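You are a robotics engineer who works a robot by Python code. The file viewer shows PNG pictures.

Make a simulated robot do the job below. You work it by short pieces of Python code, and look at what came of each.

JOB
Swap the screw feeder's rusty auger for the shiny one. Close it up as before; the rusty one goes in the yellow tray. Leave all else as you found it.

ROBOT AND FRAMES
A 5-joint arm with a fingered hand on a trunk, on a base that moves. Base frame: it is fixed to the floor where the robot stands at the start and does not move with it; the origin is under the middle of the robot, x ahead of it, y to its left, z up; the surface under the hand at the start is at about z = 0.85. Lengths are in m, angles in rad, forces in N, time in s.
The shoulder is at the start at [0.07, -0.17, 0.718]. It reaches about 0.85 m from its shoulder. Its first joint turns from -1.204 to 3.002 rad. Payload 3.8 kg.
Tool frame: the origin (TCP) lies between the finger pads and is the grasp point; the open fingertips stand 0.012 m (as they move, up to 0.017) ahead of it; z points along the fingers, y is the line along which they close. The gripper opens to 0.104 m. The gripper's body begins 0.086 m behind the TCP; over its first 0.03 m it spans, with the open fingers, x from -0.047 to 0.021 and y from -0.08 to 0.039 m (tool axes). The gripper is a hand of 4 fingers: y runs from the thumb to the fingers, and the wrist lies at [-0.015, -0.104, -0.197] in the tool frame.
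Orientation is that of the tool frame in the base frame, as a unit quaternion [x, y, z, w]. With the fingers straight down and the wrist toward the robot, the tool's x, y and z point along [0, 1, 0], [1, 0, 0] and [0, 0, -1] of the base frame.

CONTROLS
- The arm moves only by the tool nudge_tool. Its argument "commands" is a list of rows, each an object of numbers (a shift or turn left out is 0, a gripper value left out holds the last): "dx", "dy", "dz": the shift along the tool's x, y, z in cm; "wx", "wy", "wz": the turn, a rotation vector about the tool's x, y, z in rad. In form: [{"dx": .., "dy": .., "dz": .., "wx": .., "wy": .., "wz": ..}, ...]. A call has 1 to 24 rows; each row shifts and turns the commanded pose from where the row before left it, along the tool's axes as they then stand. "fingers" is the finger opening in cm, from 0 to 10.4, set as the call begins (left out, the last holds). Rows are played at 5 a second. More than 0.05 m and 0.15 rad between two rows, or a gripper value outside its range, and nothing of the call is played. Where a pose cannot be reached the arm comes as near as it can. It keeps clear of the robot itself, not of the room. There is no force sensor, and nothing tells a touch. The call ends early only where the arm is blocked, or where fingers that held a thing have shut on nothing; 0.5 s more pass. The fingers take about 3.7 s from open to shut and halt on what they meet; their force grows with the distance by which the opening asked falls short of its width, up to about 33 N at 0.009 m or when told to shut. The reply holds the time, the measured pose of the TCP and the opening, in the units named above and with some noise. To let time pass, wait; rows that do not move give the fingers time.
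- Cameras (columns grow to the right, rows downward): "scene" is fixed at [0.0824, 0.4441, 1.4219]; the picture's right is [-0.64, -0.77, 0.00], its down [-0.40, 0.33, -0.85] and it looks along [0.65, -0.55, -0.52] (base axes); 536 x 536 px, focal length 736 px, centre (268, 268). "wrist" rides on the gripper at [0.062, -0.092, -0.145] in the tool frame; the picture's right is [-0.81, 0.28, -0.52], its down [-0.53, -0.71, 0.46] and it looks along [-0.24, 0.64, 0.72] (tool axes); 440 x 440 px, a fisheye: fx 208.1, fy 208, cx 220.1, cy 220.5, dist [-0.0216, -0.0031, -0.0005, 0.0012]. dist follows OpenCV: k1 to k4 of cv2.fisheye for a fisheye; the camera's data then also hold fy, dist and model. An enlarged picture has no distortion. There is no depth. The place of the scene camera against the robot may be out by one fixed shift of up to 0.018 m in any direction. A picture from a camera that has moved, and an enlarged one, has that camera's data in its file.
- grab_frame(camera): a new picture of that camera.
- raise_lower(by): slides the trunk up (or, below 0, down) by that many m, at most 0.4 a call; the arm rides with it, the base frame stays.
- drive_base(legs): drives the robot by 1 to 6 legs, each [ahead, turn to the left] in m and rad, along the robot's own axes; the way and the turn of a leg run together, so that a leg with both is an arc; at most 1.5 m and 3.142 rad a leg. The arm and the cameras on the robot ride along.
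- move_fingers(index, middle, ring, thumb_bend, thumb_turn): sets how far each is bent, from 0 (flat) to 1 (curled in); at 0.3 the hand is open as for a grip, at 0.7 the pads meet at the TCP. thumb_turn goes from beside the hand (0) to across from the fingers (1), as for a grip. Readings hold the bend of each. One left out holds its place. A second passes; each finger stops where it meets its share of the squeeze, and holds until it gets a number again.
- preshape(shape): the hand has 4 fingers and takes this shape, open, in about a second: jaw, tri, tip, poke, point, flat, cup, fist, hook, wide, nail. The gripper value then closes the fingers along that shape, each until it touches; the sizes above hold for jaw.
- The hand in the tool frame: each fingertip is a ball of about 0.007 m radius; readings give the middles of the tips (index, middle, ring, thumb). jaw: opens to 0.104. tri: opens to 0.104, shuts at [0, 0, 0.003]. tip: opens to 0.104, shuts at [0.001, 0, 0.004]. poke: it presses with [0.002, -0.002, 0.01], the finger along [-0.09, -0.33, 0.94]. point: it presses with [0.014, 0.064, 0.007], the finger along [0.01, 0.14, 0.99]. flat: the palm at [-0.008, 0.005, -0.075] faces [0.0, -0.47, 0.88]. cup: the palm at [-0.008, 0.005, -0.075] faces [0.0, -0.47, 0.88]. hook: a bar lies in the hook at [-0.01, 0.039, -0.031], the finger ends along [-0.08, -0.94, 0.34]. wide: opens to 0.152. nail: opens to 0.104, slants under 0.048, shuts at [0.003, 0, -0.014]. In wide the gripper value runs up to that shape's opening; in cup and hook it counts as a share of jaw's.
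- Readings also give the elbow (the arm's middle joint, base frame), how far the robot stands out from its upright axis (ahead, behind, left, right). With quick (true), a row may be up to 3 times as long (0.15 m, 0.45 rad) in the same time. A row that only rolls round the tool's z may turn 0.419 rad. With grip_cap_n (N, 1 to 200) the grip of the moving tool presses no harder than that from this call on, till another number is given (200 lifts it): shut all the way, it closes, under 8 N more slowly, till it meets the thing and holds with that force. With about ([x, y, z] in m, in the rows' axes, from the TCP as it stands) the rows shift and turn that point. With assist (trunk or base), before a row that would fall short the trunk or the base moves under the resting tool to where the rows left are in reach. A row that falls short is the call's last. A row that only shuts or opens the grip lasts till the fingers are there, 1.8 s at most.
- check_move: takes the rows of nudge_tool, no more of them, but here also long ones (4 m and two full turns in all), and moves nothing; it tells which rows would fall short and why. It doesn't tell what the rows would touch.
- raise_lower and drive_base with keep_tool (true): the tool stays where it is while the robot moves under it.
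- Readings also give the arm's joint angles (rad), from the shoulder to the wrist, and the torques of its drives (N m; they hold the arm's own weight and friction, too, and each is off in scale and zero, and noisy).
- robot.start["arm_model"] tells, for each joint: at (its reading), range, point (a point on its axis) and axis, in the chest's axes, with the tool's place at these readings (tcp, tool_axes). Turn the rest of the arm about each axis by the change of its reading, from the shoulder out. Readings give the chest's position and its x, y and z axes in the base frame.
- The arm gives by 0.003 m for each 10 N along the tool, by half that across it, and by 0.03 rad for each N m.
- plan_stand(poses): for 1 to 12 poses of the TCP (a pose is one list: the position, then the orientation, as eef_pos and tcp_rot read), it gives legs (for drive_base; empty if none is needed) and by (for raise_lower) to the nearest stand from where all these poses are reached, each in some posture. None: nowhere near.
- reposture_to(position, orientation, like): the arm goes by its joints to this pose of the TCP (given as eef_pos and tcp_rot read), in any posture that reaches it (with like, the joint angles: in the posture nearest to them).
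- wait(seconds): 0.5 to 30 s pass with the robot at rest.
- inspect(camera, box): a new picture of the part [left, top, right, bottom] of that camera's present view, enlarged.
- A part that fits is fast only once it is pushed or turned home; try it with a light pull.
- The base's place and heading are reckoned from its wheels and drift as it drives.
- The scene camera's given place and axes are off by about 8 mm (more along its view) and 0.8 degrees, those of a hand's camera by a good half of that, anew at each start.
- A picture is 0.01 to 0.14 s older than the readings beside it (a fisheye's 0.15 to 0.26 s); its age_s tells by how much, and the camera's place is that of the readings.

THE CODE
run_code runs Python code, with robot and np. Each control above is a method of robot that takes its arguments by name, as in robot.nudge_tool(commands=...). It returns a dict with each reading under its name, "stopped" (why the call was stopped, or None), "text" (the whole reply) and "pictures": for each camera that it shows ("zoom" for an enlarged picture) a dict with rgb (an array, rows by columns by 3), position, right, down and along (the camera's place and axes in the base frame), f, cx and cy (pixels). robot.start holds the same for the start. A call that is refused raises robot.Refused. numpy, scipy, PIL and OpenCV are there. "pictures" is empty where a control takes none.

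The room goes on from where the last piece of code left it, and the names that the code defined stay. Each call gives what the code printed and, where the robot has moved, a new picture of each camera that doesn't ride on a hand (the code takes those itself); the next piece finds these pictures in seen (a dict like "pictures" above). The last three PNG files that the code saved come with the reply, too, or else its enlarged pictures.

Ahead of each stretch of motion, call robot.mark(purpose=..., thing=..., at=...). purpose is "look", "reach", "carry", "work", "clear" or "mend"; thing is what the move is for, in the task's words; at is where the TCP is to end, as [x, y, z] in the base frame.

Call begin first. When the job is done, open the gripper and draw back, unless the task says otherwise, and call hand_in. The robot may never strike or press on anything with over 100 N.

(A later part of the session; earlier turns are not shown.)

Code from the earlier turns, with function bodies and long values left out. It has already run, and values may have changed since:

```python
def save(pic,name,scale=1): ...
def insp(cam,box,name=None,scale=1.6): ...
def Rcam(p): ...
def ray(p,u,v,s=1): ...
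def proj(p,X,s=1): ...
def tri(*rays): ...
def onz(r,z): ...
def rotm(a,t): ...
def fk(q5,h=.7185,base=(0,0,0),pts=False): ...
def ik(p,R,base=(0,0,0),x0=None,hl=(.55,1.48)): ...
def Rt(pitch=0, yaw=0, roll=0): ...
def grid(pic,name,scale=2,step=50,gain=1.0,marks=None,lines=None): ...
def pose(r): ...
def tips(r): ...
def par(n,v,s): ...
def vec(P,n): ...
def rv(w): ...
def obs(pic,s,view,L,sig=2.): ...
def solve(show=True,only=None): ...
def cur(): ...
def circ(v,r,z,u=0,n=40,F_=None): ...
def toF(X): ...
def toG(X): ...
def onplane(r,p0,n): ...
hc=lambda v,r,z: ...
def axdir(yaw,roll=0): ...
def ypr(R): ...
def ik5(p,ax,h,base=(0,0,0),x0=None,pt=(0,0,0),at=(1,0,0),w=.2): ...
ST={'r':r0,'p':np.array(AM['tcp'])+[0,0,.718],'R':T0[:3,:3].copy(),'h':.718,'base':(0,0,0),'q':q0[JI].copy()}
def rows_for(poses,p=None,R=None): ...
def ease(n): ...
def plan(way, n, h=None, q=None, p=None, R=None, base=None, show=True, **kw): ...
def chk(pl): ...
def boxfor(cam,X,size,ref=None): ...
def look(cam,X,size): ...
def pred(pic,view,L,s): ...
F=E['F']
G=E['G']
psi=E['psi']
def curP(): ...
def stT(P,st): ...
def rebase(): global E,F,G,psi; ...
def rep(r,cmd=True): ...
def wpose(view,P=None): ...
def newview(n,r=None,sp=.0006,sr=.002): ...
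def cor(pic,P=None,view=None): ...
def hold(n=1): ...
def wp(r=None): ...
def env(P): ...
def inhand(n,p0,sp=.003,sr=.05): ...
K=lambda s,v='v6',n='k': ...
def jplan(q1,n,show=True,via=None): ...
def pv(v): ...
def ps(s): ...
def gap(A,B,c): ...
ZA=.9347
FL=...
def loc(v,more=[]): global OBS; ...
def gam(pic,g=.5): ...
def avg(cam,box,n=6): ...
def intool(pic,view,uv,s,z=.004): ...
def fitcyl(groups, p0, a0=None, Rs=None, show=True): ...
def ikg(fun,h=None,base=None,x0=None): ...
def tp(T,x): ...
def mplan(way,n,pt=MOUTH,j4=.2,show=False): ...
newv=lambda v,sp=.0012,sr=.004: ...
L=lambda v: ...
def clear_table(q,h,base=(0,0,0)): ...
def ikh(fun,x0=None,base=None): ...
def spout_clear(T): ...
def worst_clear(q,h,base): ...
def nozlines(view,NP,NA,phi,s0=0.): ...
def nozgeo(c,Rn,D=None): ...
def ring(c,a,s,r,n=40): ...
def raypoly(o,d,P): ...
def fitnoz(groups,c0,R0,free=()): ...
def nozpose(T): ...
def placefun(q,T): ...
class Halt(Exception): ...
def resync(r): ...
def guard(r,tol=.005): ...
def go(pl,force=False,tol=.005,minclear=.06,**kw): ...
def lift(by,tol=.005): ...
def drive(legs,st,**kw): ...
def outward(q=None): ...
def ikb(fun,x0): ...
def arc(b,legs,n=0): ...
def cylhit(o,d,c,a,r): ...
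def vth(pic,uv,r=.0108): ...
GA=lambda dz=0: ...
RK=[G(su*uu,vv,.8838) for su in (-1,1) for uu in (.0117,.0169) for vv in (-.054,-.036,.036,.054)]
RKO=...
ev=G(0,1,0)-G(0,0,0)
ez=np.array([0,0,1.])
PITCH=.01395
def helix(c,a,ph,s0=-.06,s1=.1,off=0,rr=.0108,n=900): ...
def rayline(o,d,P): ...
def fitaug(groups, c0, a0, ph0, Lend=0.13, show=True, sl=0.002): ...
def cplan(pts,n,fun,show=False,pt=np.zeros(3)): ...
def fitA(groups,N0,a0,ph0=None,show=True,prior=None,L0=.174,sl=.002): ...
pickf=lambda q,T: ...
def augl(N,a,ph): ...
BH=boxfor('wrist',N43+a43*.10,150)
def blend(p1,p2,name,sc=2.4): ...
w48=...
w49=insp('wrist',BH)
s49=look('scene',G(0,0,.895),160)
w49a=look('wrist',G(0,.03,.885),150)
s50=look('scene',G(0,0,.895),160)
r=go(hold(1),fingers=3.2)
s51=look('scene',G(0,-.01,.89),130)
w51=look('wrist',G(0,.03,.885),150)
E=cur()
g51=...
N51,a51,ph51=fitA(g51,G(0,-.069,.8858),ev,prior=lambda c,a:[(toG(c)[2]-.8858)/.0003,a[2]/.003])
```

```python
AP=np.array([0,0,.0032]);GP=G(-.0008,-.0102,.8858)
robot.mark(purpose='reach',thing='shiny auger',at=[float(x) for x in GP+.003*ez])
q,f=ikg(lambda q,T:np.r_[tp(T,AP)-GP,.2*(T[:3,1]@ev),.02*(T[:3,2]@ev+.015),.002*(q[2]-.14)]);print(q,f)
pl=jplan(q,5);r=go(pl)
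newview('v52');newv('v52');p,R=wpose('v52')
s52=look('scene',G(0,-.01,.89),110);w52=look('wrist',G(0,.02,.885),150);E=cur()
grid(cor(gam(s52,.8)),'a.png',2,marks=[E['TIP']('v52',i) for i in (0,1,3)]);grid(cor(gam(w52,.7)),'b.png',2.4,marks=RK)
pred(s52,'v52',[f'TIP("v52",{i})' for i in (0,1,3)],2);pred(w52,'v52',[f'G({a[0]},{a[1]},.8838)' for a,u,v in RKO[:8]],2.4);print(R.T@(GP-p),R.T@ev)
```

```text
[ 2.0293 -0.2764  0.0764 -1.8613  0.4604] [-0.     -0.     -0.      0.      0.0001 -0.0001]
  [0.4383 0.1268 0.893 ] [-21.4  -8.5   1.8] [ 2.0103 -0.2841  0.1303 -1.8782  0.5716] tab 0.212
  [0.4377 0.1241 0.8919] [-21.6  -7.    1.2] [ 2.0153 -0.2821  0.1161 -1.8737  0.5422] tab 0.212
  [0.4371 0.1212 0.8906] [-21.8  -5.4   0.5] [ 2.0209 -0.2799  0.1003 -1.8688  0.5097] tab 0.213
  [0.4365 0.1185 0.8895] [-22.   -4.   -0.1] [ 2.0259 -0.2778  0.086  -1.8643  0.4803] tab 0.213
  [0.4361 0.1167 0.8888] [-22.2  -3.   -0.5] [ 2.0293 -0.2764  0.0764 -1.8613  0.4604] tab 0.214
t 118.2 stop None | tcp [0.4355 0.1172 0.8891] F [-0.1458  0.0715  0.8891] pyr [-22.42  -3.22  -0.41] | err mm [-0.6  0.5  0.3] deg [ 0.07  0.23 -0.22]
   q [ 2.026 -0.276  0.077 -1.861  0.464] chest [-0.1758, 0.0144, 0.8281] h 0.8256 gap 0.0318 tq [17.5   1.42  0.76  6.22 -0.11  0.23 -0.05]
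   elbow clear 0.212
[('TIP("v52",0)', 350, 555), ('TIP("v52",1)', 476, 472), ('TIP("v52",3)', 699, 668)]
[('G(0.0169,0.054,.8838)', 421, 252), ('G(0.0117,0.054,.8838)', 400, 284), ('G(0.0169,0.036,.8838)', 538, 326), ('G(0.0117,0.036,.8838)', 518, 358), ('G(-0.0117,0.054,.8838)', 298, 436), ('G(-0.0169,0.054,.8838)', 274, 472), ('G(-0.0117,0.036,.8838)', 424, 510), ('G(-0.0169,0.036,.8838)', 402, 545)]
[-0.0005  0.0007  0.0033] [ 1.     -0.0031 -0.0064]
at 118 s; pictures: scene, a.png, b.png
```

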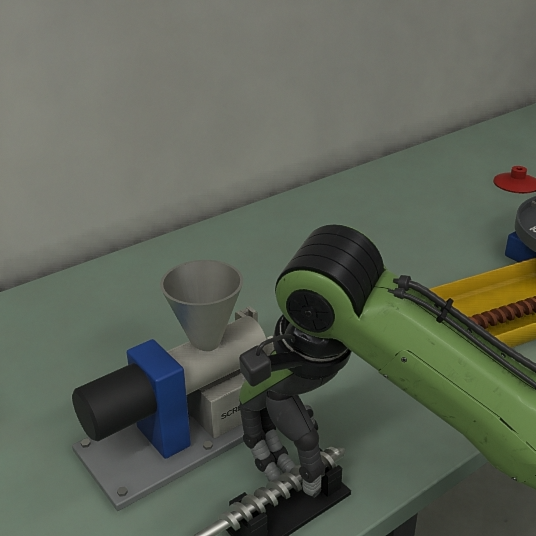

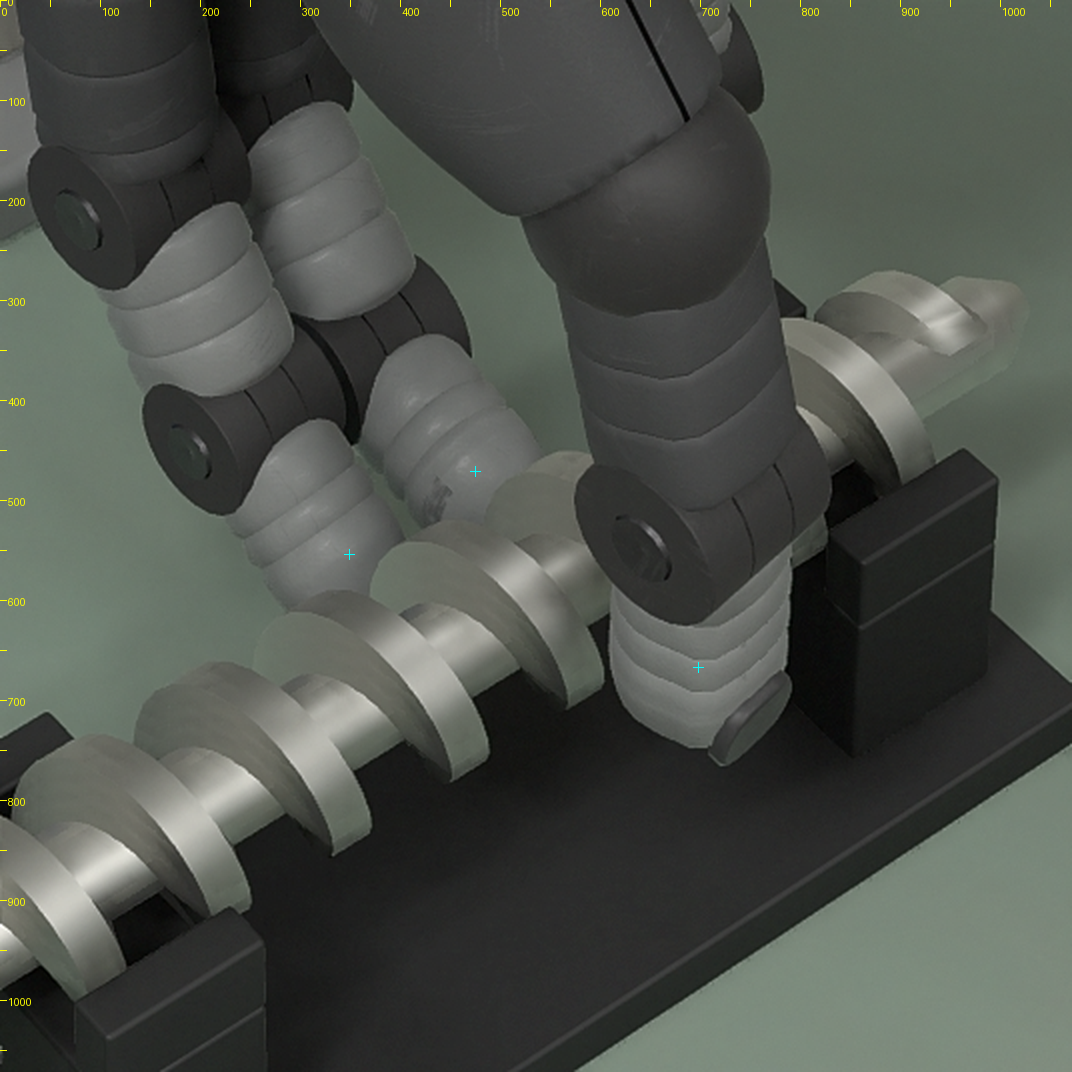

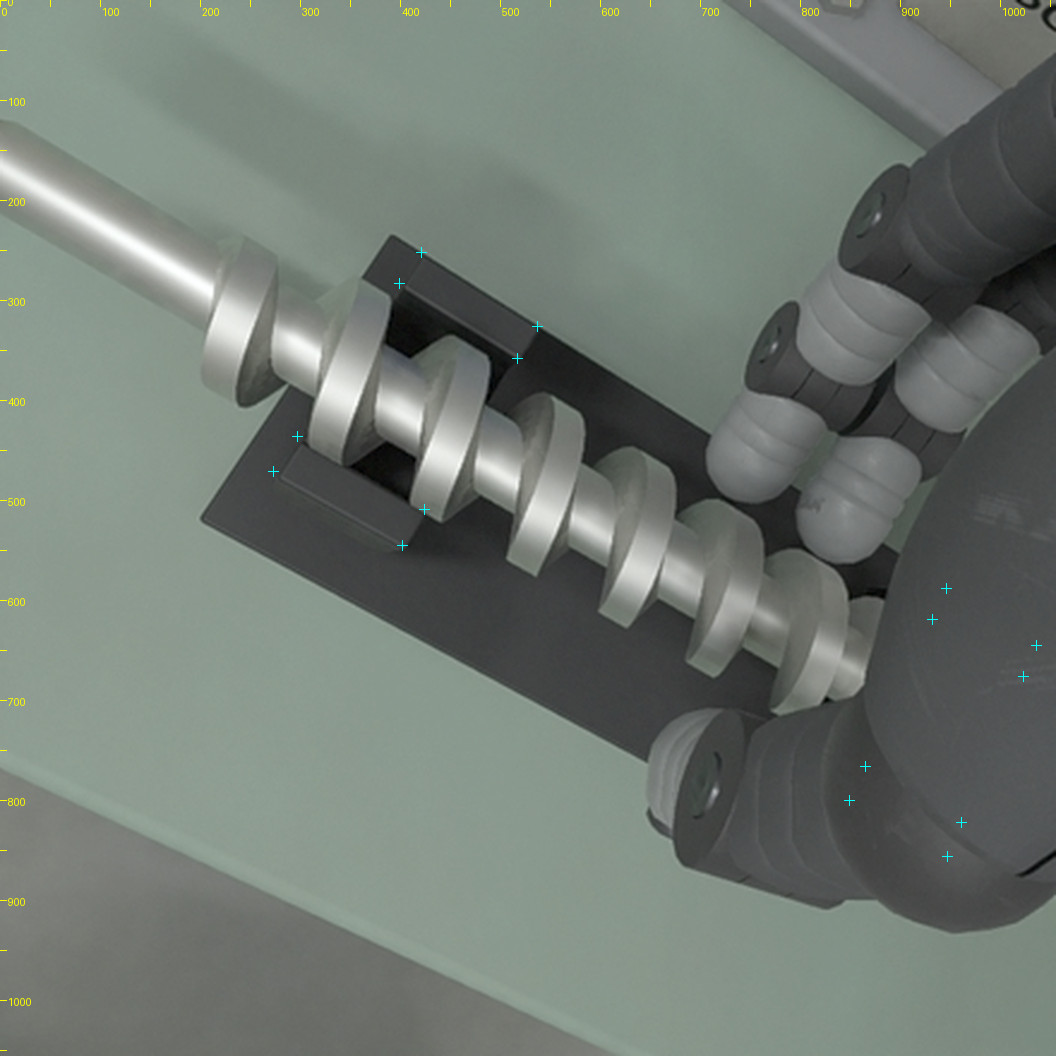

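```python
BH=boxfor('wrist',p+R@np.array([.055,0,.004]),180);w52h=insp('wrist',BH);BS=boxfor('scene',G(0,.01,.89),150);s52h=insp('scene',BS)
r=go(hold(1),fingers=0,grip_cap_n=21);print(r['fingertips'],r['bend'])
w53h=insp('wrist',BH);blend(w52h,w53h,'a.png')
robot.mark(purpose='carry',thing='shiny auger',at=[float(x) for x in F(0,-.027,.938)])
r=lift(.006);print(r['fingertips'])
w54h=insp('wrist',BH);blend(w53h,w54h,'b.png');s54h=insp('scene',BS);blend(s52h,s54h,'c.png',2)
```

```text
t 120.2 stop None | tcp [0.4356 0.1176 0.8891] F [-0.1457  0.0719  0.8891] pyr [-22.42  -3.22  -0.41] | err mm [-0.5  0.9  0.3] deg [ 0.07  0.23 -0.22]
   q [ 2.026 -0.278  0.079 -1.861  0.464] chest [-0.1758, 0.0145, 0.8281] h 0.8256 gap 0.014 tq [17.73  2.23  0.93  6.01 -0.1  -0.07  0.03]
   elbow clear 0.213
[[0.0089, 0.0138, 0.0037], [-0.0087, 0.0145, 0.0044], [-0.0252, -0.005, -0.0654], [-0.0003, -0.0159, 0.0016]] [0.65, 0.65, 1.0, 0.63, 1.0]
t 121.1 stop None | tcp [0.4361 0.1174 0.8937] F [-0.1452  0.0717  0.8937] pyr [-22.43  -3.11  -0.55] | err mm [ 0.   0.7 -1.1] deg [-0.07  0.25 -0.11]
   q [ 2.03  -0.276  0.075 -1.862  0.463] chest [-0.1758, 0.0149, 0.8302] h 0.8316 gap 0.0138 tq [18.88  1.75  1.1   7.18 -0.04  0.14 -0.04]
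[[0.0089, 0.0138, 0.0037], [-0.0088, 0.0128, 0.0039], [-0.0252, -0.005, -0.0654], [0.0009, -0.016, 0.0027]]
at 121 s; pictures: scene, a.png, b.png, c.png
```

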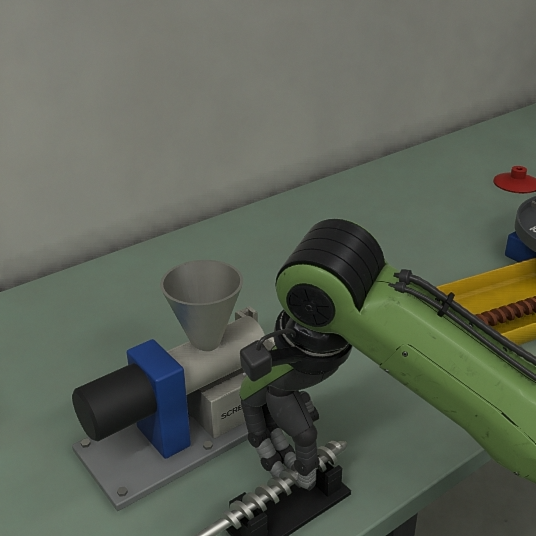

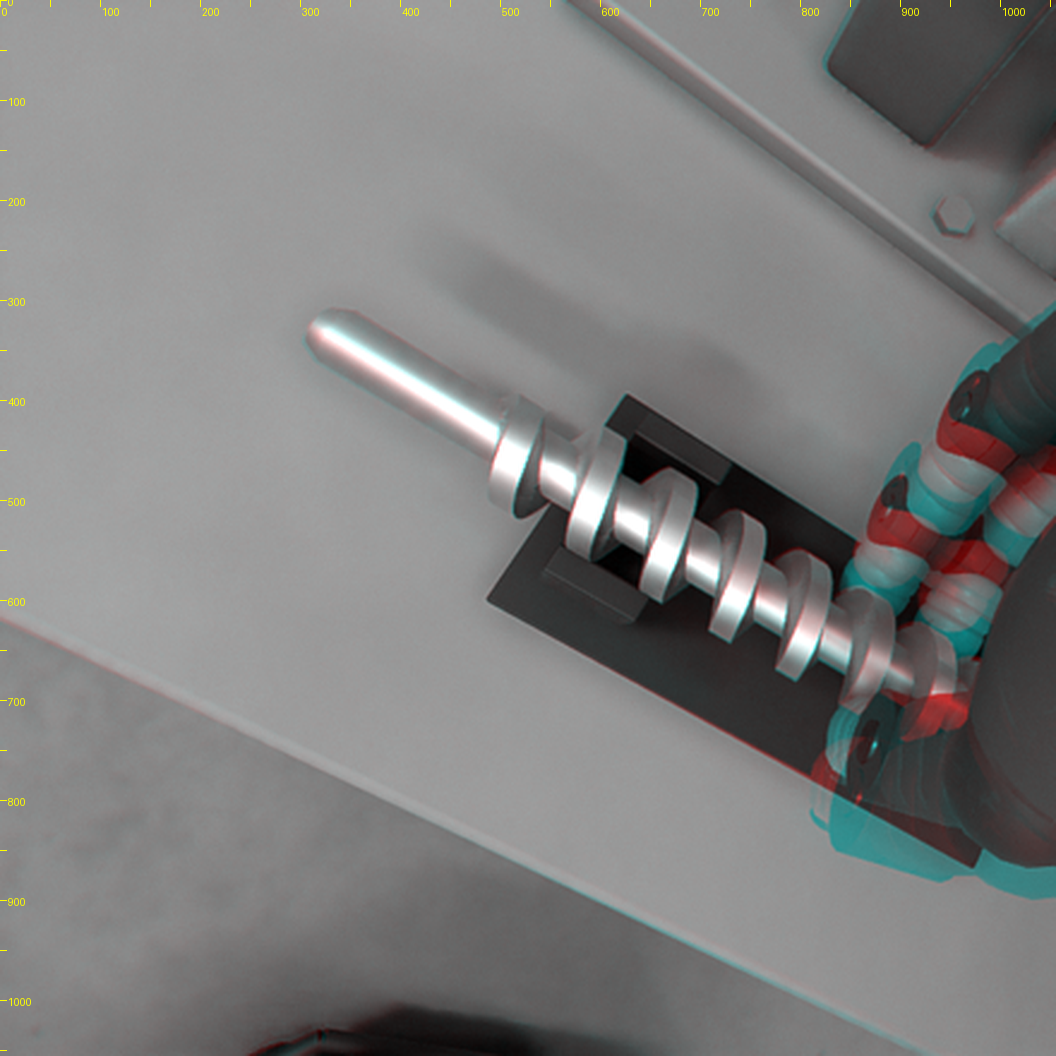

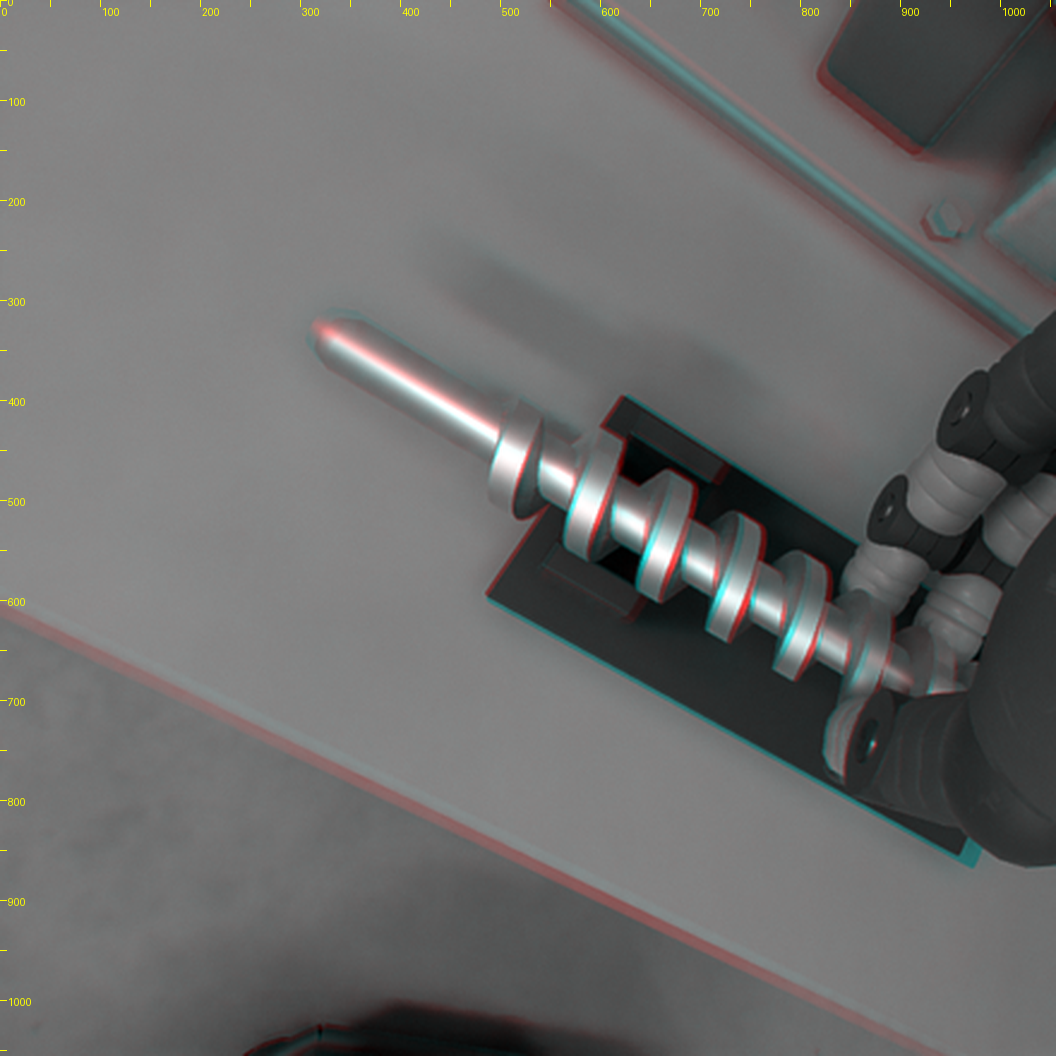

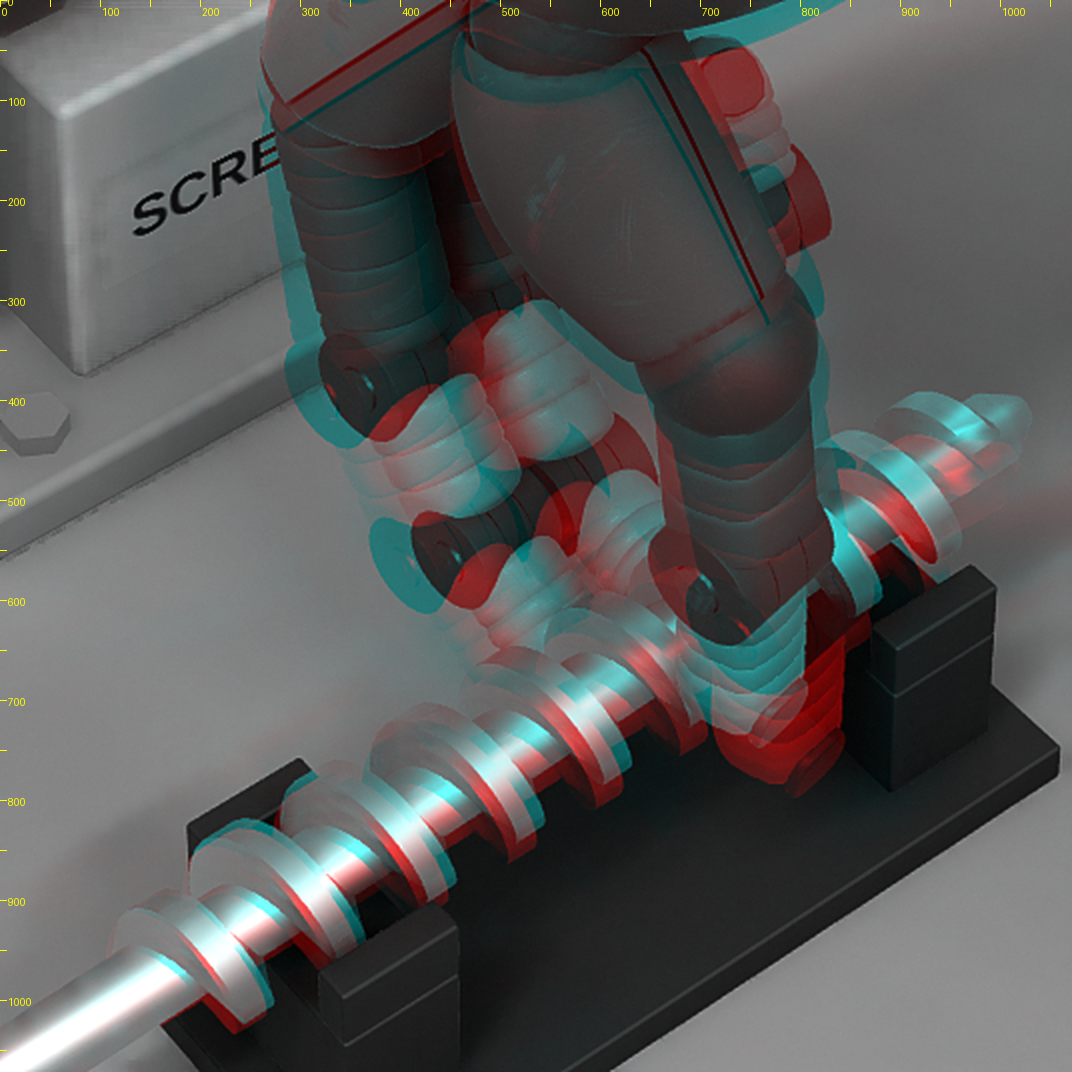

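```python
T=fk(ST['q'],ST['h'],ST['base']);A0=T[:3,3].copy();y0=ypr(T[:3,:3])
q,f=ikg(lambda q,T:np.r_[T[:3,3]-(A0+.018*ez-.002*ev),.2*(ypr(T[:3,:3])[1]-y0[1]),.02*(ypr(T[:3,:3])[2]-.02),.002*(q[2]-.14)]);print(q,f)
pl=jplan(q,5,show=False);r=go(pl);print(r['fingertips'],r['bend'])
newview('v55');newv('v55');p,R=wpose('v55')
w55h=insp('wrist',BH);blend(w54h,w55h,'c.png')
s55=look('scene',p+R@np.array([.028,0,0.005]),190);w55=look('wrist',p+R@np.array([.058,0,.007]),150);E=cur()
grid(cor(gam(s55,.8)),'a.png',2,marks=[E['TIP']('v55',i) for i in (0,1,3)]);grid(gam(w55,.9),'b.png',2.4)
```

```text
[ 1.9995 -0.2671  0.203  -1.9287  0.4588] [ 0.      0.      0.     -0.     -0.0001  0.0001]
t 122.3 stop None | tcp [0.4346 0.1152 0.9128] F [-0.1466  0.0694  0.9128] pyr [-20.97  -3.19   0.79] | err mm [-1.3  0.5  0. ] deg [-0.05  0.12 -0.19]
   q [ 2.004 -0.267  0.197 -1.93   0.461] chest [-0.176, 0.0149, 0.8302] h 0.8316 gap 0.0138 tq [18.86  2.12  0.82  6.86 -0.11  0.18  0.04]
   elbow clear 0.219
[[0.0086, 0.0126, 0.0033], [-0.0095, 0.0142, 0.004], [-0.0252, -0.0047, -0.0649], [-0.0001, -0.0165, 0.0035]] [0.65, 0.65, 1.0, 0.63, 1.0]
at 122 s; pictures: scene, c.png, a.png, b.png
```

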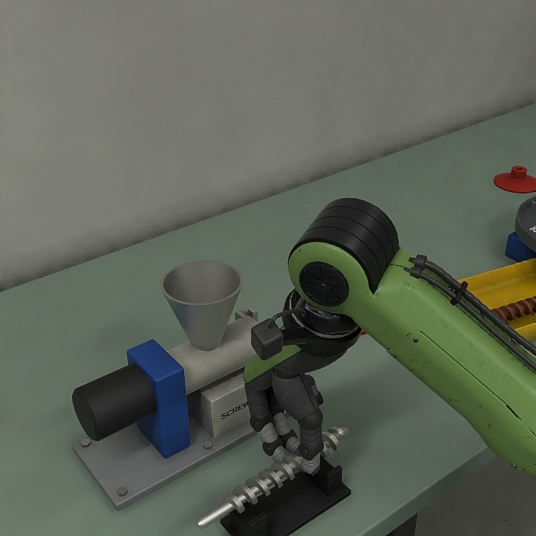

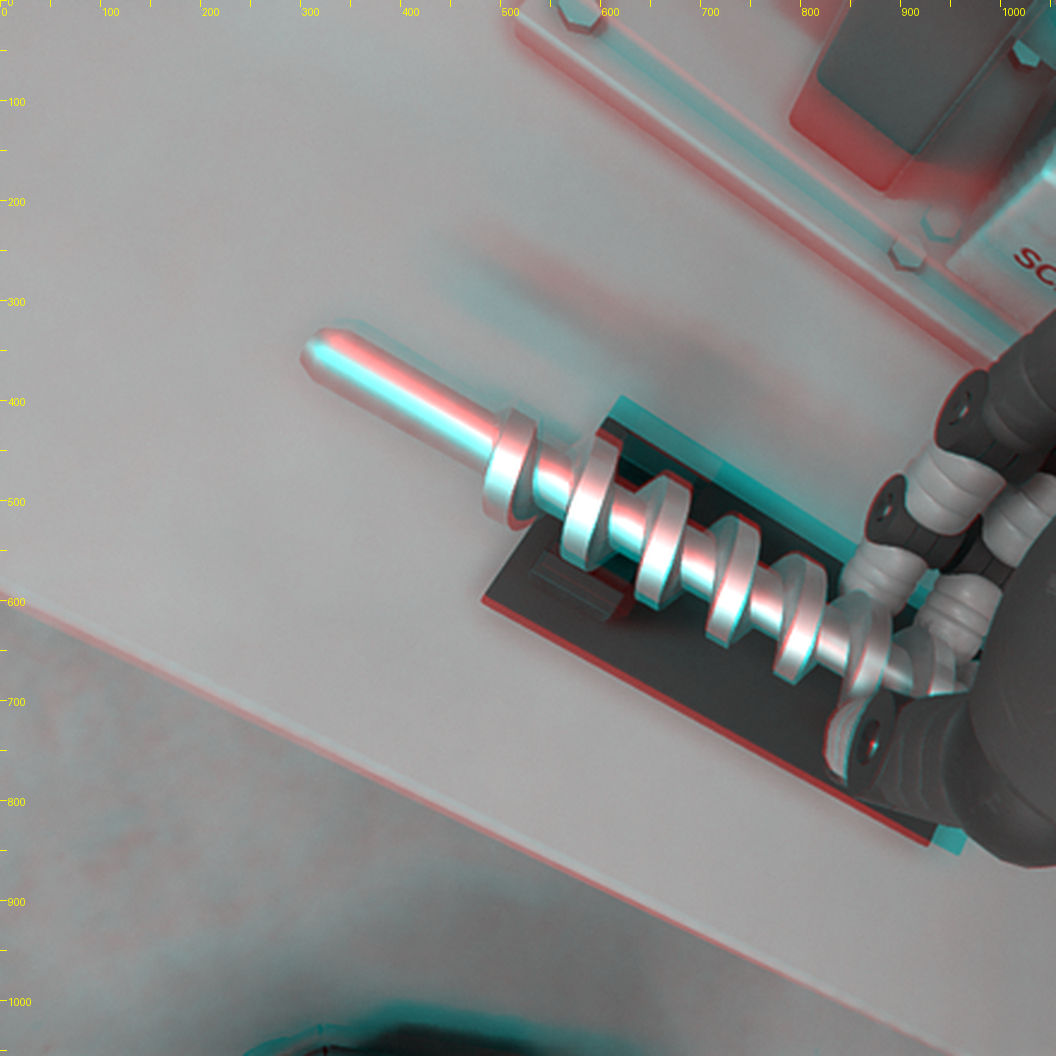

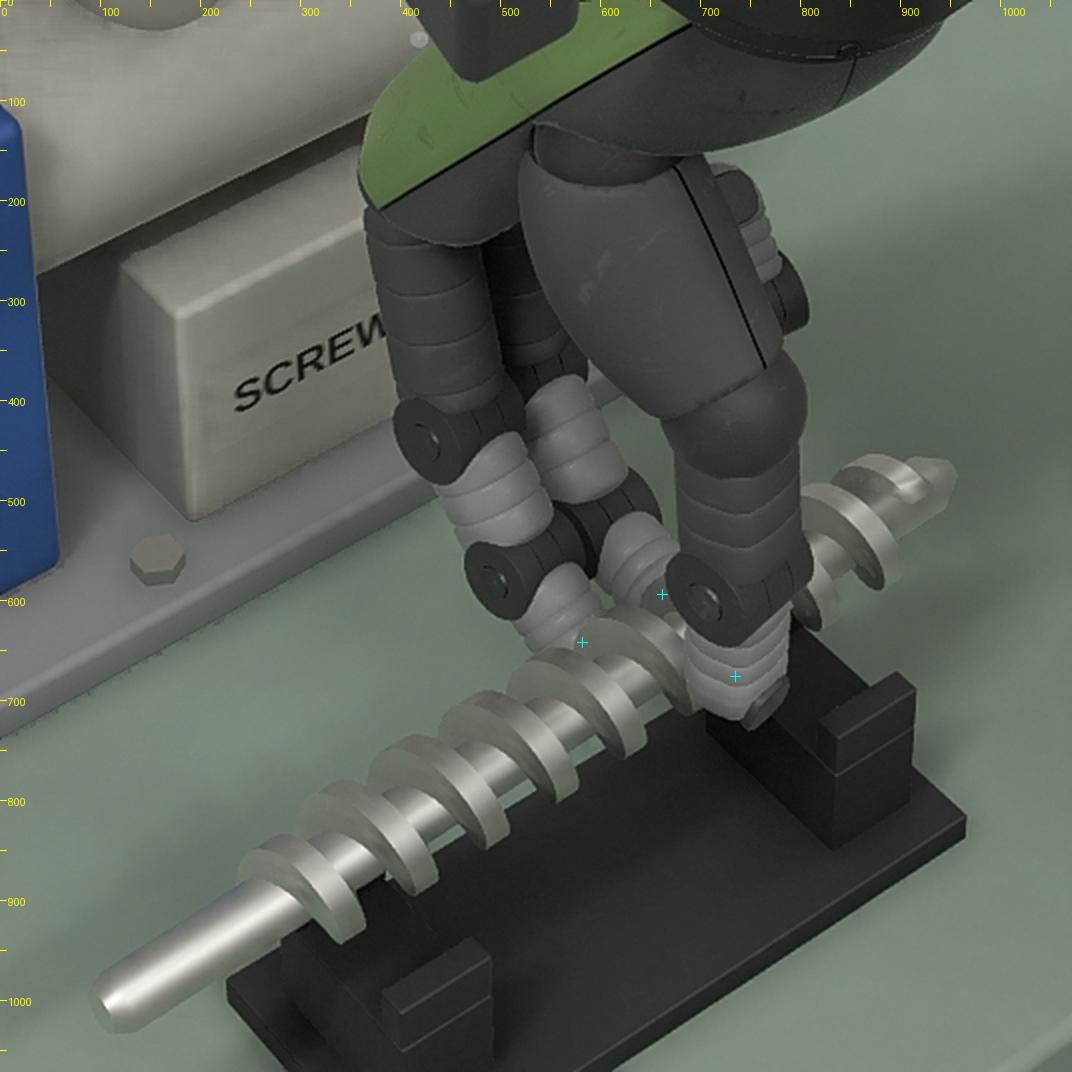

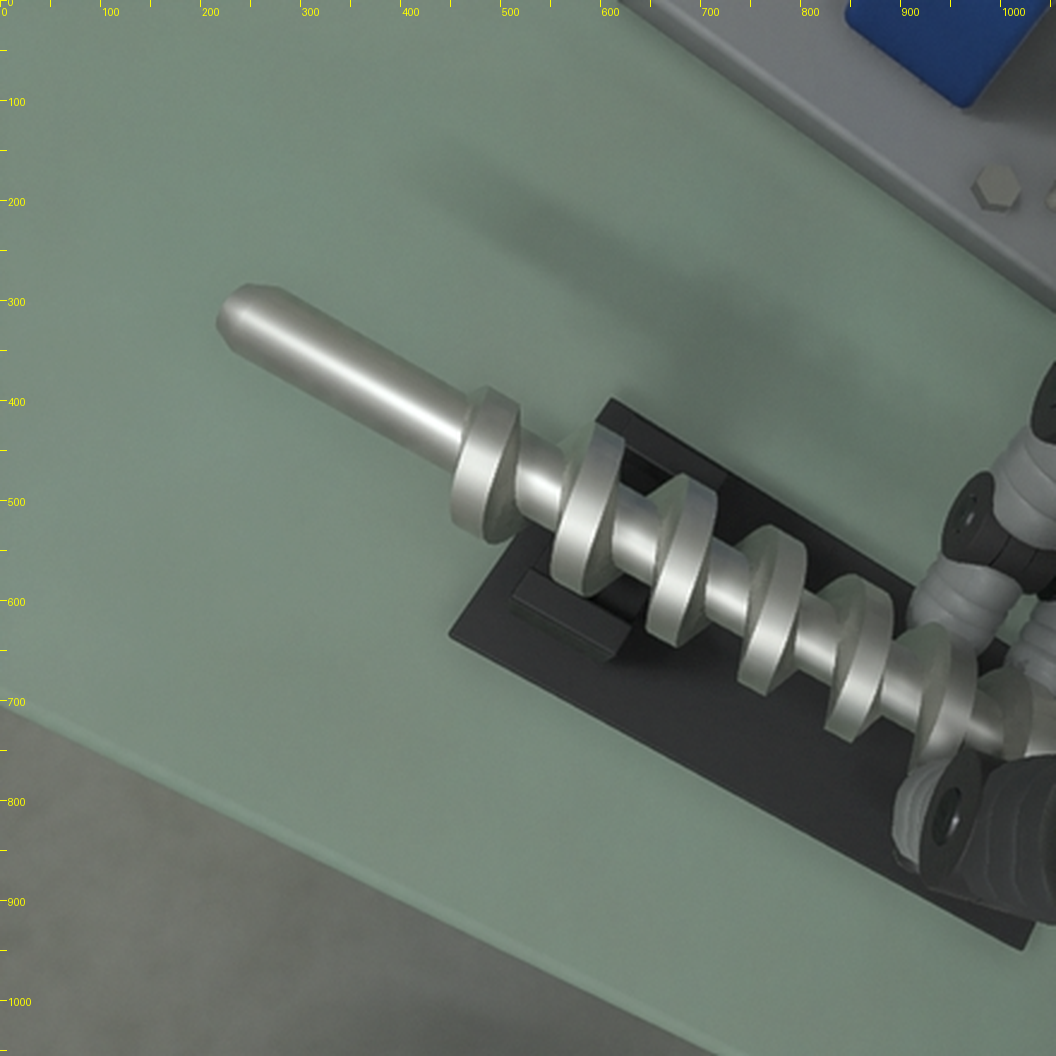

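```python
g55=[(w55,'v55',2.4,dict(end=[(216,322),(232,290)],s=[(330,316),(440,380),(280,377),(410,450)],f=[(505,395),(610,433),(700,481),(790,533),(465,531),(565,586),(660,638),(750,687),(838,735)],hf=[(492,475),(590,525),(686,575),(778,625),(868,670)],hr=[(459,475),(557,525),(653,575),(746,625),(838,670)])),
 (s55,'v55',2,dict(nose=[(947,460),(956,476)],end=[(89,996),(112,1030)],s=[(160,940),(220,904),(200,988),(280,939)],f=[(265,841),(325,786),(395,741),(468,696),(540,651),(354,936),(427,888),(499,842),(569,795),(637,751),(892,582)],hr=[(317,888),(390,842),(462,796),(531,750),(600,706),(859,542)]))]
N55,a55,ph55=fitA(g55,p+R@np.array([-.06,0,.0]),R@np.array([.998,0,.06]),sl=.0007)
def intool_(N,a,view):
    p,R=wpose(view);n=R.T@(N-p);at=R.T@a;print('nose',n,'dir',at,'deg yaw %.2f droop %.2f'%(np.degrees(at[1]),np.degrees(np.arcsin(at[2]))),'at x=0',n-at*n[0]/at[0]);return n,at
nt,at=intool_(N55,a55,'v55')
for bx in (-.06,-.04,-.02):
 for bt in (-.03,0,.03,.06):
  b=(bx,.022,bt);o=[]
  for v in (-.20,-.135,-.087):
    q,h,f=ikh(lambda q,T:np.r_[tp(T,nt)-F(0,v,ZA),.2*(T[:3,:3]@at-axdir(psi)),.002*(q[2]-.28)],base=b,x0=np.r_[2.2,-.1,.28,-1.85,.2,.7])
    o.append('%s h%.3f e%.4f p%.0f c%.3f'%(q.round(2),h,np.abs(f[:6]).max(),np.degrees(ypr(fk(q,h,b)[:3,:3]))[0],worst_clear(q,h,b)))
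  print(b,' | '.join(o))
```

```text
nose [0.4309 0.0536 0.9109] F [-0.1468  0.0078  0.9109] G [-0.0012 -0.0735  0.9109] yaw,roll [-1.91 -1.04] ph 0.06 L 0.1743 cost 43.2 [ 0.1  0.5  0.2  0.1 -0.4 -0.3 -3.1 -0.5  0.   0.  -0.3 -0.2 -0.2 -0.2 -0.1  0.4  0.1  0.4  0.6  0.8  0.6  0.   0.4  0.7  0.7  0.   0.1  0.2  0.4 -0.6 -0.9
 -0.3  0.  -2.4 -0.2 -0.1 -0.2 -0.3 -0.1 -0.1  0.  -0.1 -0.  -0.2  0.8  0.6  0.6  0.5  0.5  0.   0.1]
nose [-0.0617  0.0001  0.0011] dir [ 0.9992 -0.0094  0.0379] deg yaw -0.54 droop 2.17 at x=0 [ 0.     -0.0005  0.0034]
(-0.06, 0.022, -0.03) [ 2.24 -0.08  0.28 -1.76  0.13] h0.677 e0.0000 p6 c0.110 | [ 2.17 -0.18  0.28 -1.8   0.23] h0.726 e0.0000 p-0 c0.120 | [ 2.1  -0.26  0.28 -1.81  0.31] h0.770 e0.0000 p-4 c0.133
(-0.06, 0.022, 0) [ 2.13 -0.05  0.28 -1.9   0.13] h0.751 e0.0000 p-8 c0.122 | [ 2.11 -0.15  0.28 -1.87  0.23] h0.761 e0.0000 p-7 c0.126 | [ 2.07 -0.23  0.28 -1.86  0.31] h0.791 e0.0000 p-9 c0.137
(-0.06, 0.022, 0.03) [ 2.03 -0.02  0.28 -1.99  0.13] h0.810 e0.0000 p-19 c0.137 | [ 2.07 -0.12  0.28 -1.93  0.23] h0.791 e0.0000 p-13 c0.133 | [ 2.03 -0.2   0.28 -1.9   0.31] h0.811 e0.0000 p-13 c0.141
(-0.06, 0.022, 0.06) [ 2.    0.02  0.17 -2.    0.13] h0.856 e0.0000 p-27 c0.150 | [ 2.02 -0.09  0.28 -1.98  0.23] h0.817 e0.0000 p-19 c0.139 | [ 2.   -0.17  0.28 -1.94  0.31] h0.827 e0.0000 p-17 c0.145
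(-0.04, 0.022, -0.03) [ 2.3  -0.08  0.28 -1.77  0.12] h0.643 e0.0000 p9 c0.096 | [ 2.25 -0.18  0.28 -1.81  0.23] h0.683 e0.0000 p4 c0.103 | [ 2.2  -0.26  0.28 -1.82  0.31] h0.717 e0.0000 p1 c0.112
(-0.04, 0.022, 0) [ 2.2  -0.05  0.28 -1.94  0.13] h0.718 e0.0000 p-6 c0.105 | [ 2.2  -0.15  0.28 -1.89  0.23] h0.717 e0.0000 p-4 c0.107 | [ 2.16 -0.23  0.28 -1.87  0.31] h0.739 e0.0000 p-4 c0.115
(-0.04, 0.022, 0.03) [ 2.14 -0.02  0.2  -2.    0.13] h0.774 e0.0000 p-18 c0.117 | [ 2.15 -0.13  0.28 -1.96  0.23] h0.749 e0.0000 p-10 c0.113 | [ 2.13 -0.2   0.28 -1.93  0.31] h0.760 e0.0000 p-9 c0.118
(-0.04, 0.022, 0.06) [ 2.1   0.02  0.06 -2.    0.13] h0.830 e0.0000 p-28 c0.131 | [ 2.12 -0.1   0.24 -2.    0.23] h0.772 e0.0000 p-16 c0.116 | [ 2.1  -0.17  0.28 -1.97  0.31] h0.778 e0.0000 p-14 c0.121
(-0.02, 0.022, -0.03) [ 2.36 -0.08  0.28 -1.78  0.12] h0.613 e0.0000 p12 c0.084 | [ 2.32 -0.18  0.28 -1.82  0.23] h0.646 e0.0000 p8 c0.089 | [ 2.28 -0.26  0.28 -1.82  0.31] h0.675 e0.0000 p5 c0.095
(-0.02, 0.022, 0) [ 2.26 -0.05  0.28 -1.96  0.13] h0.689 e0.0000 p-4 c0.091 | [ 2.27 -0.16  0.28 -1.91  0.23] h0.681 e0.0000 p-0 c0.091 | [ 2.24 -0.23  0.28 -1.89  0.31] h0.698 e0.0000 p-1 c0.097
(-0.02, 0.022, 0.03) [ 2.23 -0.02  0.12 -2.    0.13] h0.743 e0.0000 p-16 c0.099 | [ 2.22 -0.13  0.28 -1.99  0.23] h0.713 e0.0000 p-8 c0.095 | [ 2.21 -0.21  0.28 -1.95  0.31] h0.720 e0.0000 p-6 c0.099
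(-0.02, 0.022, 0.06) [ 2.24  0.01  0.04 -2.    0.13] h0.762 e0.0026 p-21 c0.099 | [ 2.22 -0.1   0.19 -2.    0.23] h0.732 e0.0000 p-13 c0.097 | [ 2.18 -0.18  0.28 -2.    0.31] h0.738 e0.0000 p-11 c0.101
at 122 s; pictures: none, as the robot has not moved
```

```python
legs=[[.06,-.155],[.082,0]];b=arc(ST['base'],legs);print(b)
for dr in (2.2,4):
 a_=np.array([1,at[1],np.tan(np.radians(dr))]);a_/=np.linalg.norm(a_);n_=np.array([0,-.0005,.0034])-a_*.0617
 for hh in (.69,.705,.72,.735):
  o=[];q=np.r_[2.2,-.1,.28,-1.85,.2]
  for v in (-.20,-.165,-.135,-.11,-.087):
    q,f=ikg(lambda q,T:np.r_[tp(T,n_)-F(0,v,ZA),.2*(T[:3,:3]@a_-axdir(psi))],base=b,h=hh,x0=q)
    o.append('%s e%.4f p%.0f c%.3f'%(q[1:4].round(2),np.abs(f[:6]).max(),np.degrees(ypr(fk(q,hh,b)[:3,:3]))[0],worst_clear(q,hh,b)))
  print(dr,hh,' | '.join(o))
```

```text
[-0.0375  0.0199 -0.0089]
2.2 0.69 [-0.06  0.27 -1.89] e0.0000 p-1 c0.099 | [-0.12  0.26 -1.86] e0.0000 p0 c0.100 | [-0.17  0.22 -1.82] e0.0000 p1 c0.101 | [-0.21  0.17 -1.76] e0.0000 p3 c0.103 | [-0.24  0.1  -1.7 ] e0.0000 p5 c0.105
2.2 0.705 [-0.06  0.37 -1.96] e0.0000 p-3 c0.095 | [-0.12  0.34 -1.92] e0.0000 p-2 c0.100 | [-0.17  0.29 -1.88] e0.0000 p-1 c0.104 | [-0.21  0.24 -1.83] e0.0000 p0 c0.105 | [-0.24  0.18 -1.77] e0.0000 p2 c0.107
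2.2 0.72 [-0.06  0.4  -2.  ] e0.0004 p-6 c0.093 | [-0.12  0.41 -1.98] e0.0000 p-5 c0.094 | [-0.17  0.36 -1.93] e0.0000 p-4 c0.102 | [-0.21  0.31 -1.89] e0.0000 p-2 c0.109 | [-0.24  0.25 -1.83] e0.0000 p-1 c0.110
2.2 0.735 [-0.06  0.35 -2.  ] e0.0013 p-9 c0.105 | [-0.12  0.4  -2.  ] e0.0009 p-7 c0.099 | [-0.17  0.41 -1.98] e0.0000 p-6 c0.097 | [-0.21  0.36 -1.93] e0.0000 p-5 c0.106 | [-0.24  0.31 -1.88] e0.0000 p-4 c0.113
4 0.69 [-0.06  0.55 -2.  ] e0.0020 p1 c0.065 | [-0.11  0.6  -1.99] e0.0000 p3 c0.059 | [-0.16  0.49 -1.94] e0.0000 p3 c0.076 | [-0.2   0.41 -1.88] e0.0000 p3 c0.089 | [-0.24  0.33 -1.82] e0.0000 p4 c0.102
4 0.705 [-0.06  0.48 -2.  ] e0.0033 p-2 c0.078 | [-0.11  0.53 -2.  ] e0.0015 p-1 c0.071 | [-0.16  0.54 -1.98] e0.0000 p1 c0.071 | [-0.2   0.46 -1.93] e0.0000 p1 c0.084 | [-0.24  0.39 -1.87] e0.0000 p2 c0.096
4 0.72 [-0.06  0.41 -2.  ] e0.0044 p-6 c0.091 | [-0.12  0.47 -2.  ] e0.0032 p-4 c0.084 | [-0.16  0.53 -2.  ] e0.0010 p-2 c0.076 | [-0.2   0.51 -1.97] e0.0000 p-1 c0.080 | [-0.24  0.44 -1.92] e0.0000 p-0 c0.091
4 0.735 [-0.06  0.36 -2.  ] e0.0056 p-9 c0.103 | [-0.12  0.41 -2.  ] e0.0047 p-7 c0.096 | [-0.17  0.47 -2.  ] e0.0029 p-5 c0.088 | [-0.2   0.53 -2.  ] e0.0005 p-4 c0.081 | [-0.24  0.49 -1.96] e0.0000 p-3 c0.088
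at 122 s; pictures: none, as the robot has not moved
```

```python
legs=[[.06,-.148],[.082,0]];b=arc(ST['base'],legs);print(b)
q,f=ikg(lambda q,T:np.r_[tp(T,nt)-F(0,-.208,ZA+.002),.2*(T[:3,:3]@at-axdir(psi)),.01*(q[2]-.28)],base=b,h=.70,x0=np.r_[2.2,-.1,.28,-1.85,.2]);print(q,f)
pl=jplan(q,12);r=go(pl)
w56h=insp('wrist',BH);blend(w55h,w56h,'c.png')
for bb in arc(ST['base'],legs,1)[3::4]: print(toF(tp(fk(ST['q'],.70,bb),nt+at*.174)))
```

```text
[-0.0375  0.0207 -0.0019]
[ 2.2391 -0.0393  0.2568 -1.902   0.1144] [-0.      0.     -0.     -0.0003  0.      0.0004 -0.0002]
  [0.4379 0.1082 0.9212] [-20.   -2.6   1.1] [ 2.0119 -0.2554  0.2058 -1.9274  0.4411] tab 0.222
  [0.4401 0.0995 0.9324] [-18.8  -2.1   1.3] [ 2.0284 -0.2397  0.2095 -1.9255  0.4174] tab 0.228
  [0.4423 0.0888 0.946 ] [-17.4  -1.4   1.6] [ 2.0482 -0.2208  0.214  -1.9233  0.3889] tab 0.235
  [0.4442 0.0766 0.9612] [-15.8  -0.7   1.9] [ 2.0705 -0.1996  0.219  -1.9208  0.3568] tab 0.243
  [0.4457 0.0632 0.9774] [-14.    0.1   2.2] [ 2.0945 -0.1768  0.2244 -1.9181  0.3223] tab 0.250
  [0.4464 0.0492 0.9941] [-12.1   1.    2.3] [ 2.1193 -0.1532  0.2299 -1.9154  0.2866] tab 0.258
  [0.4464 0.0349 1.0106] [-10.3   1.8   2.4] [ 2.1441 -0.1296  0.2355 -1.9126  0.251 ] tab 0.266
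  [0.4458 0.0209 1.0264] [-8.5  2.5  2.5] [ 2.1681 -0.1068  0.2409 -1.9099  0.2165] tab 0.273
  [0.4446 0.0076 1.0409] [-6.8  3.2  2.5] [ 2.1904 -0.0855  0.2459 -1.9074  0.1844] tab 0.279
  [ 0.443  -0.0043  1.0536] [-5.2  3.8  2.4] [ 2.2102 -0.0667  0.2504 -1.9052  0.1559] tab 0.285
  [ 0.4414 -0.0143  1.0641] [-4.   4.3  2.3] [ 2.2267 -0.051   0.2541 -1.9034  0.1322] tab 0.289
  [ 0.44   -0.0218  1.0718] [-3.   4.7  2.3] [ 2.2391 -0.0393  0.2568 -1.902   0.1144] tab 0.293
t 125.4 stop None | tcp [ 0.4398 -0.0219  1.0726] F [-0.1337 -0.0671  1.0726] pyr [-3.47  4.39  2.56] | err mm [-0.2 -0.1  0.8] deg [ 0.26  0.46 -0.29]
   q [ 2.225 -0.04   0.284 -1.922  0.122] chest [-0.1759, 0.0161, 0.8336] h 0.8316 gap 0.0132 tq [17.07  0.53  1.08  6.18 -0.06  0.69 -0.01]
   elbow clear 0.288
[-0.1362  0.0283  0.9371]
[-0.122   0.0123  0.9371]
[-0.1082 -0.0042  0.9371]
[-0.0949 -0.0212  0.9371]
[-0.0822 -0.0384  0.9371]
[-0.0658 -0.0375  0.9371]
[-0.0494 -0.0367  0.9371]
[-0.0331 -0.0358  0.9371]
[-0.0167 -0.0349  0.9371]
[-0.0003 -0.034   0.9371]
at 125 s; pictures: scene, c.png
```

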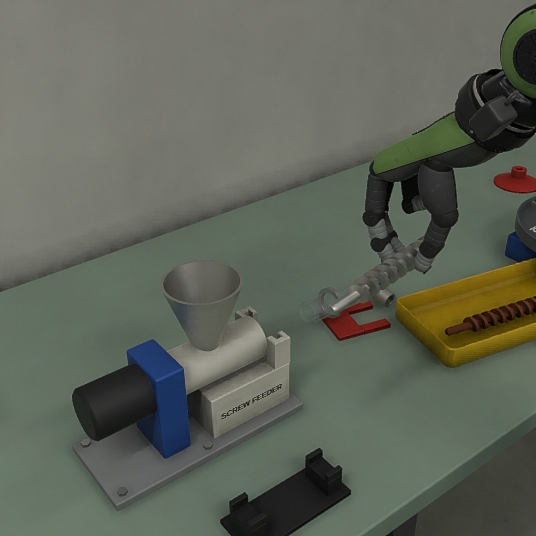

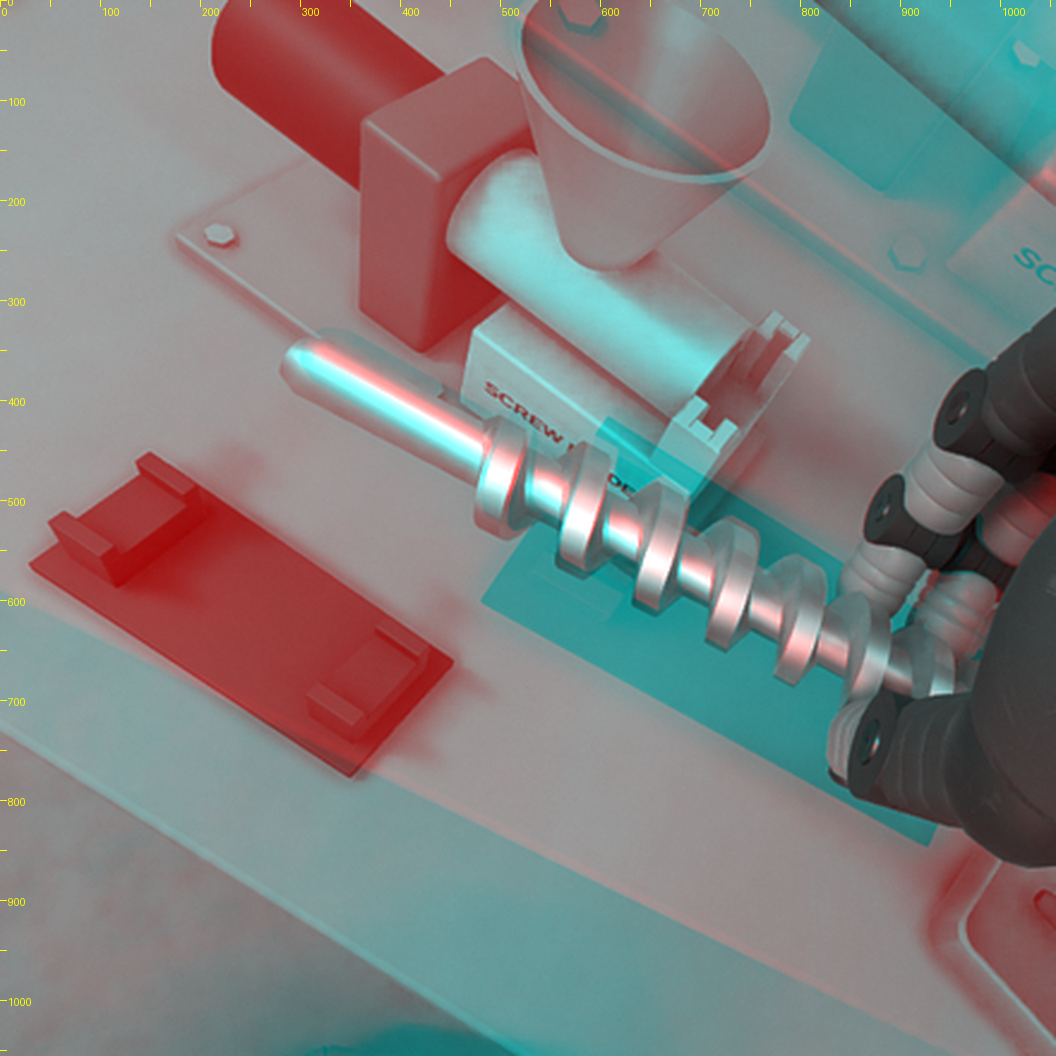

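```python
r=lift(.70-ST['h'])
r=drive(legs,'b8');print(r['fingertips'])
newview('v57');newv('v57');p,R=wpose('v57')
w57h=insp('wrist',BH)
s57=look('scene',p+R@np.array([.028,0,0.005]),150);w57=look('wrist',p+R@np.array([.058,0,.007]),150);w57a=look('wrist',F(0,0,.93),110);E=cur()
grid(cor(gam(s57,.8)),'a.png',2,marks=[E['TIP']('v57',i) for i in (0,1,3)]);grid(gam(w57,.9),'b.png',2.4);grid(gam(w57a,.8),'c.png',2.4);pred(w57a,'v57',FL,2.4);pred(s57,'v57',[f'TIP("v57",{i})' for i in (0,1,3)],2)
```

```text
t 127.5 stop None | tcp [ 0.4391 -0.0212  0.9408] F [-0.1345 -0.0665  0.9408] pyr [-3.4   4.4   2.48] | err mm [-0.9  0.6  0.6] deg [ 0.18  0.38 -0.28]
   q [ 2.232 -0.04   0.272 -1.915  0.122] chest [-0.1762, 0.0156, 0.7023] h 0.7 gap 0.0134 tq [15.82  0.06  1.2   6.59 -0.06  0.59  0.04]
t 129.4 stop None | tcp [ 0.567  -0.109   0.9405] F [-0.0018 -0.147   0.9405] pyr [-3.5  -4.2   2.47] | err mm [-0.2 -0.5  0.3] deg [ 0.23  0.45 -0.44]
   q [ 2.231 -0.038  0.272 -1.915  0.122] chest [-0.0357, 0.0177, 0.7019] h 0.7 gap 0.0134 tq [16.04  0.15  0.79  6.19 -0.05  0.64  0.03]
   odo [-0.0357  0.0177 -0.0028] [-0.0401, 0.015, -0.003]
[[0.0104, 0.0141, 0.0042], [-0.008, 0.0127, 0.0038], [-0.0252, -0.0047, -0.0649], [0.001, -0.0158, 0.0018]]
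[('F(-pw,pb,pz)', 427, 681), ('F(-pw,-pb,pz)', 587, 761), ('F(pw,pb,pz)', 818, 447), ('F(pw,-pb,pz)', 924, 512), ('F(pi,-pb,pz)', 872, 550), ('F(-pi,-pb,pz)', 673, 697), ('F(-pi,pb,pz)', 528, 621), ('F(-pw,pb,bz)', 524, 800), ('F(-pw,-pb,bz)', 652, 861)]
[('TIP("v57",0)', 560, 467), ('TIP("v57",1)', 648, 436), ('TIP("v57",3)', 733, 511)]
at 129 s; pictures: scene, a.png, b.png, c.png
```

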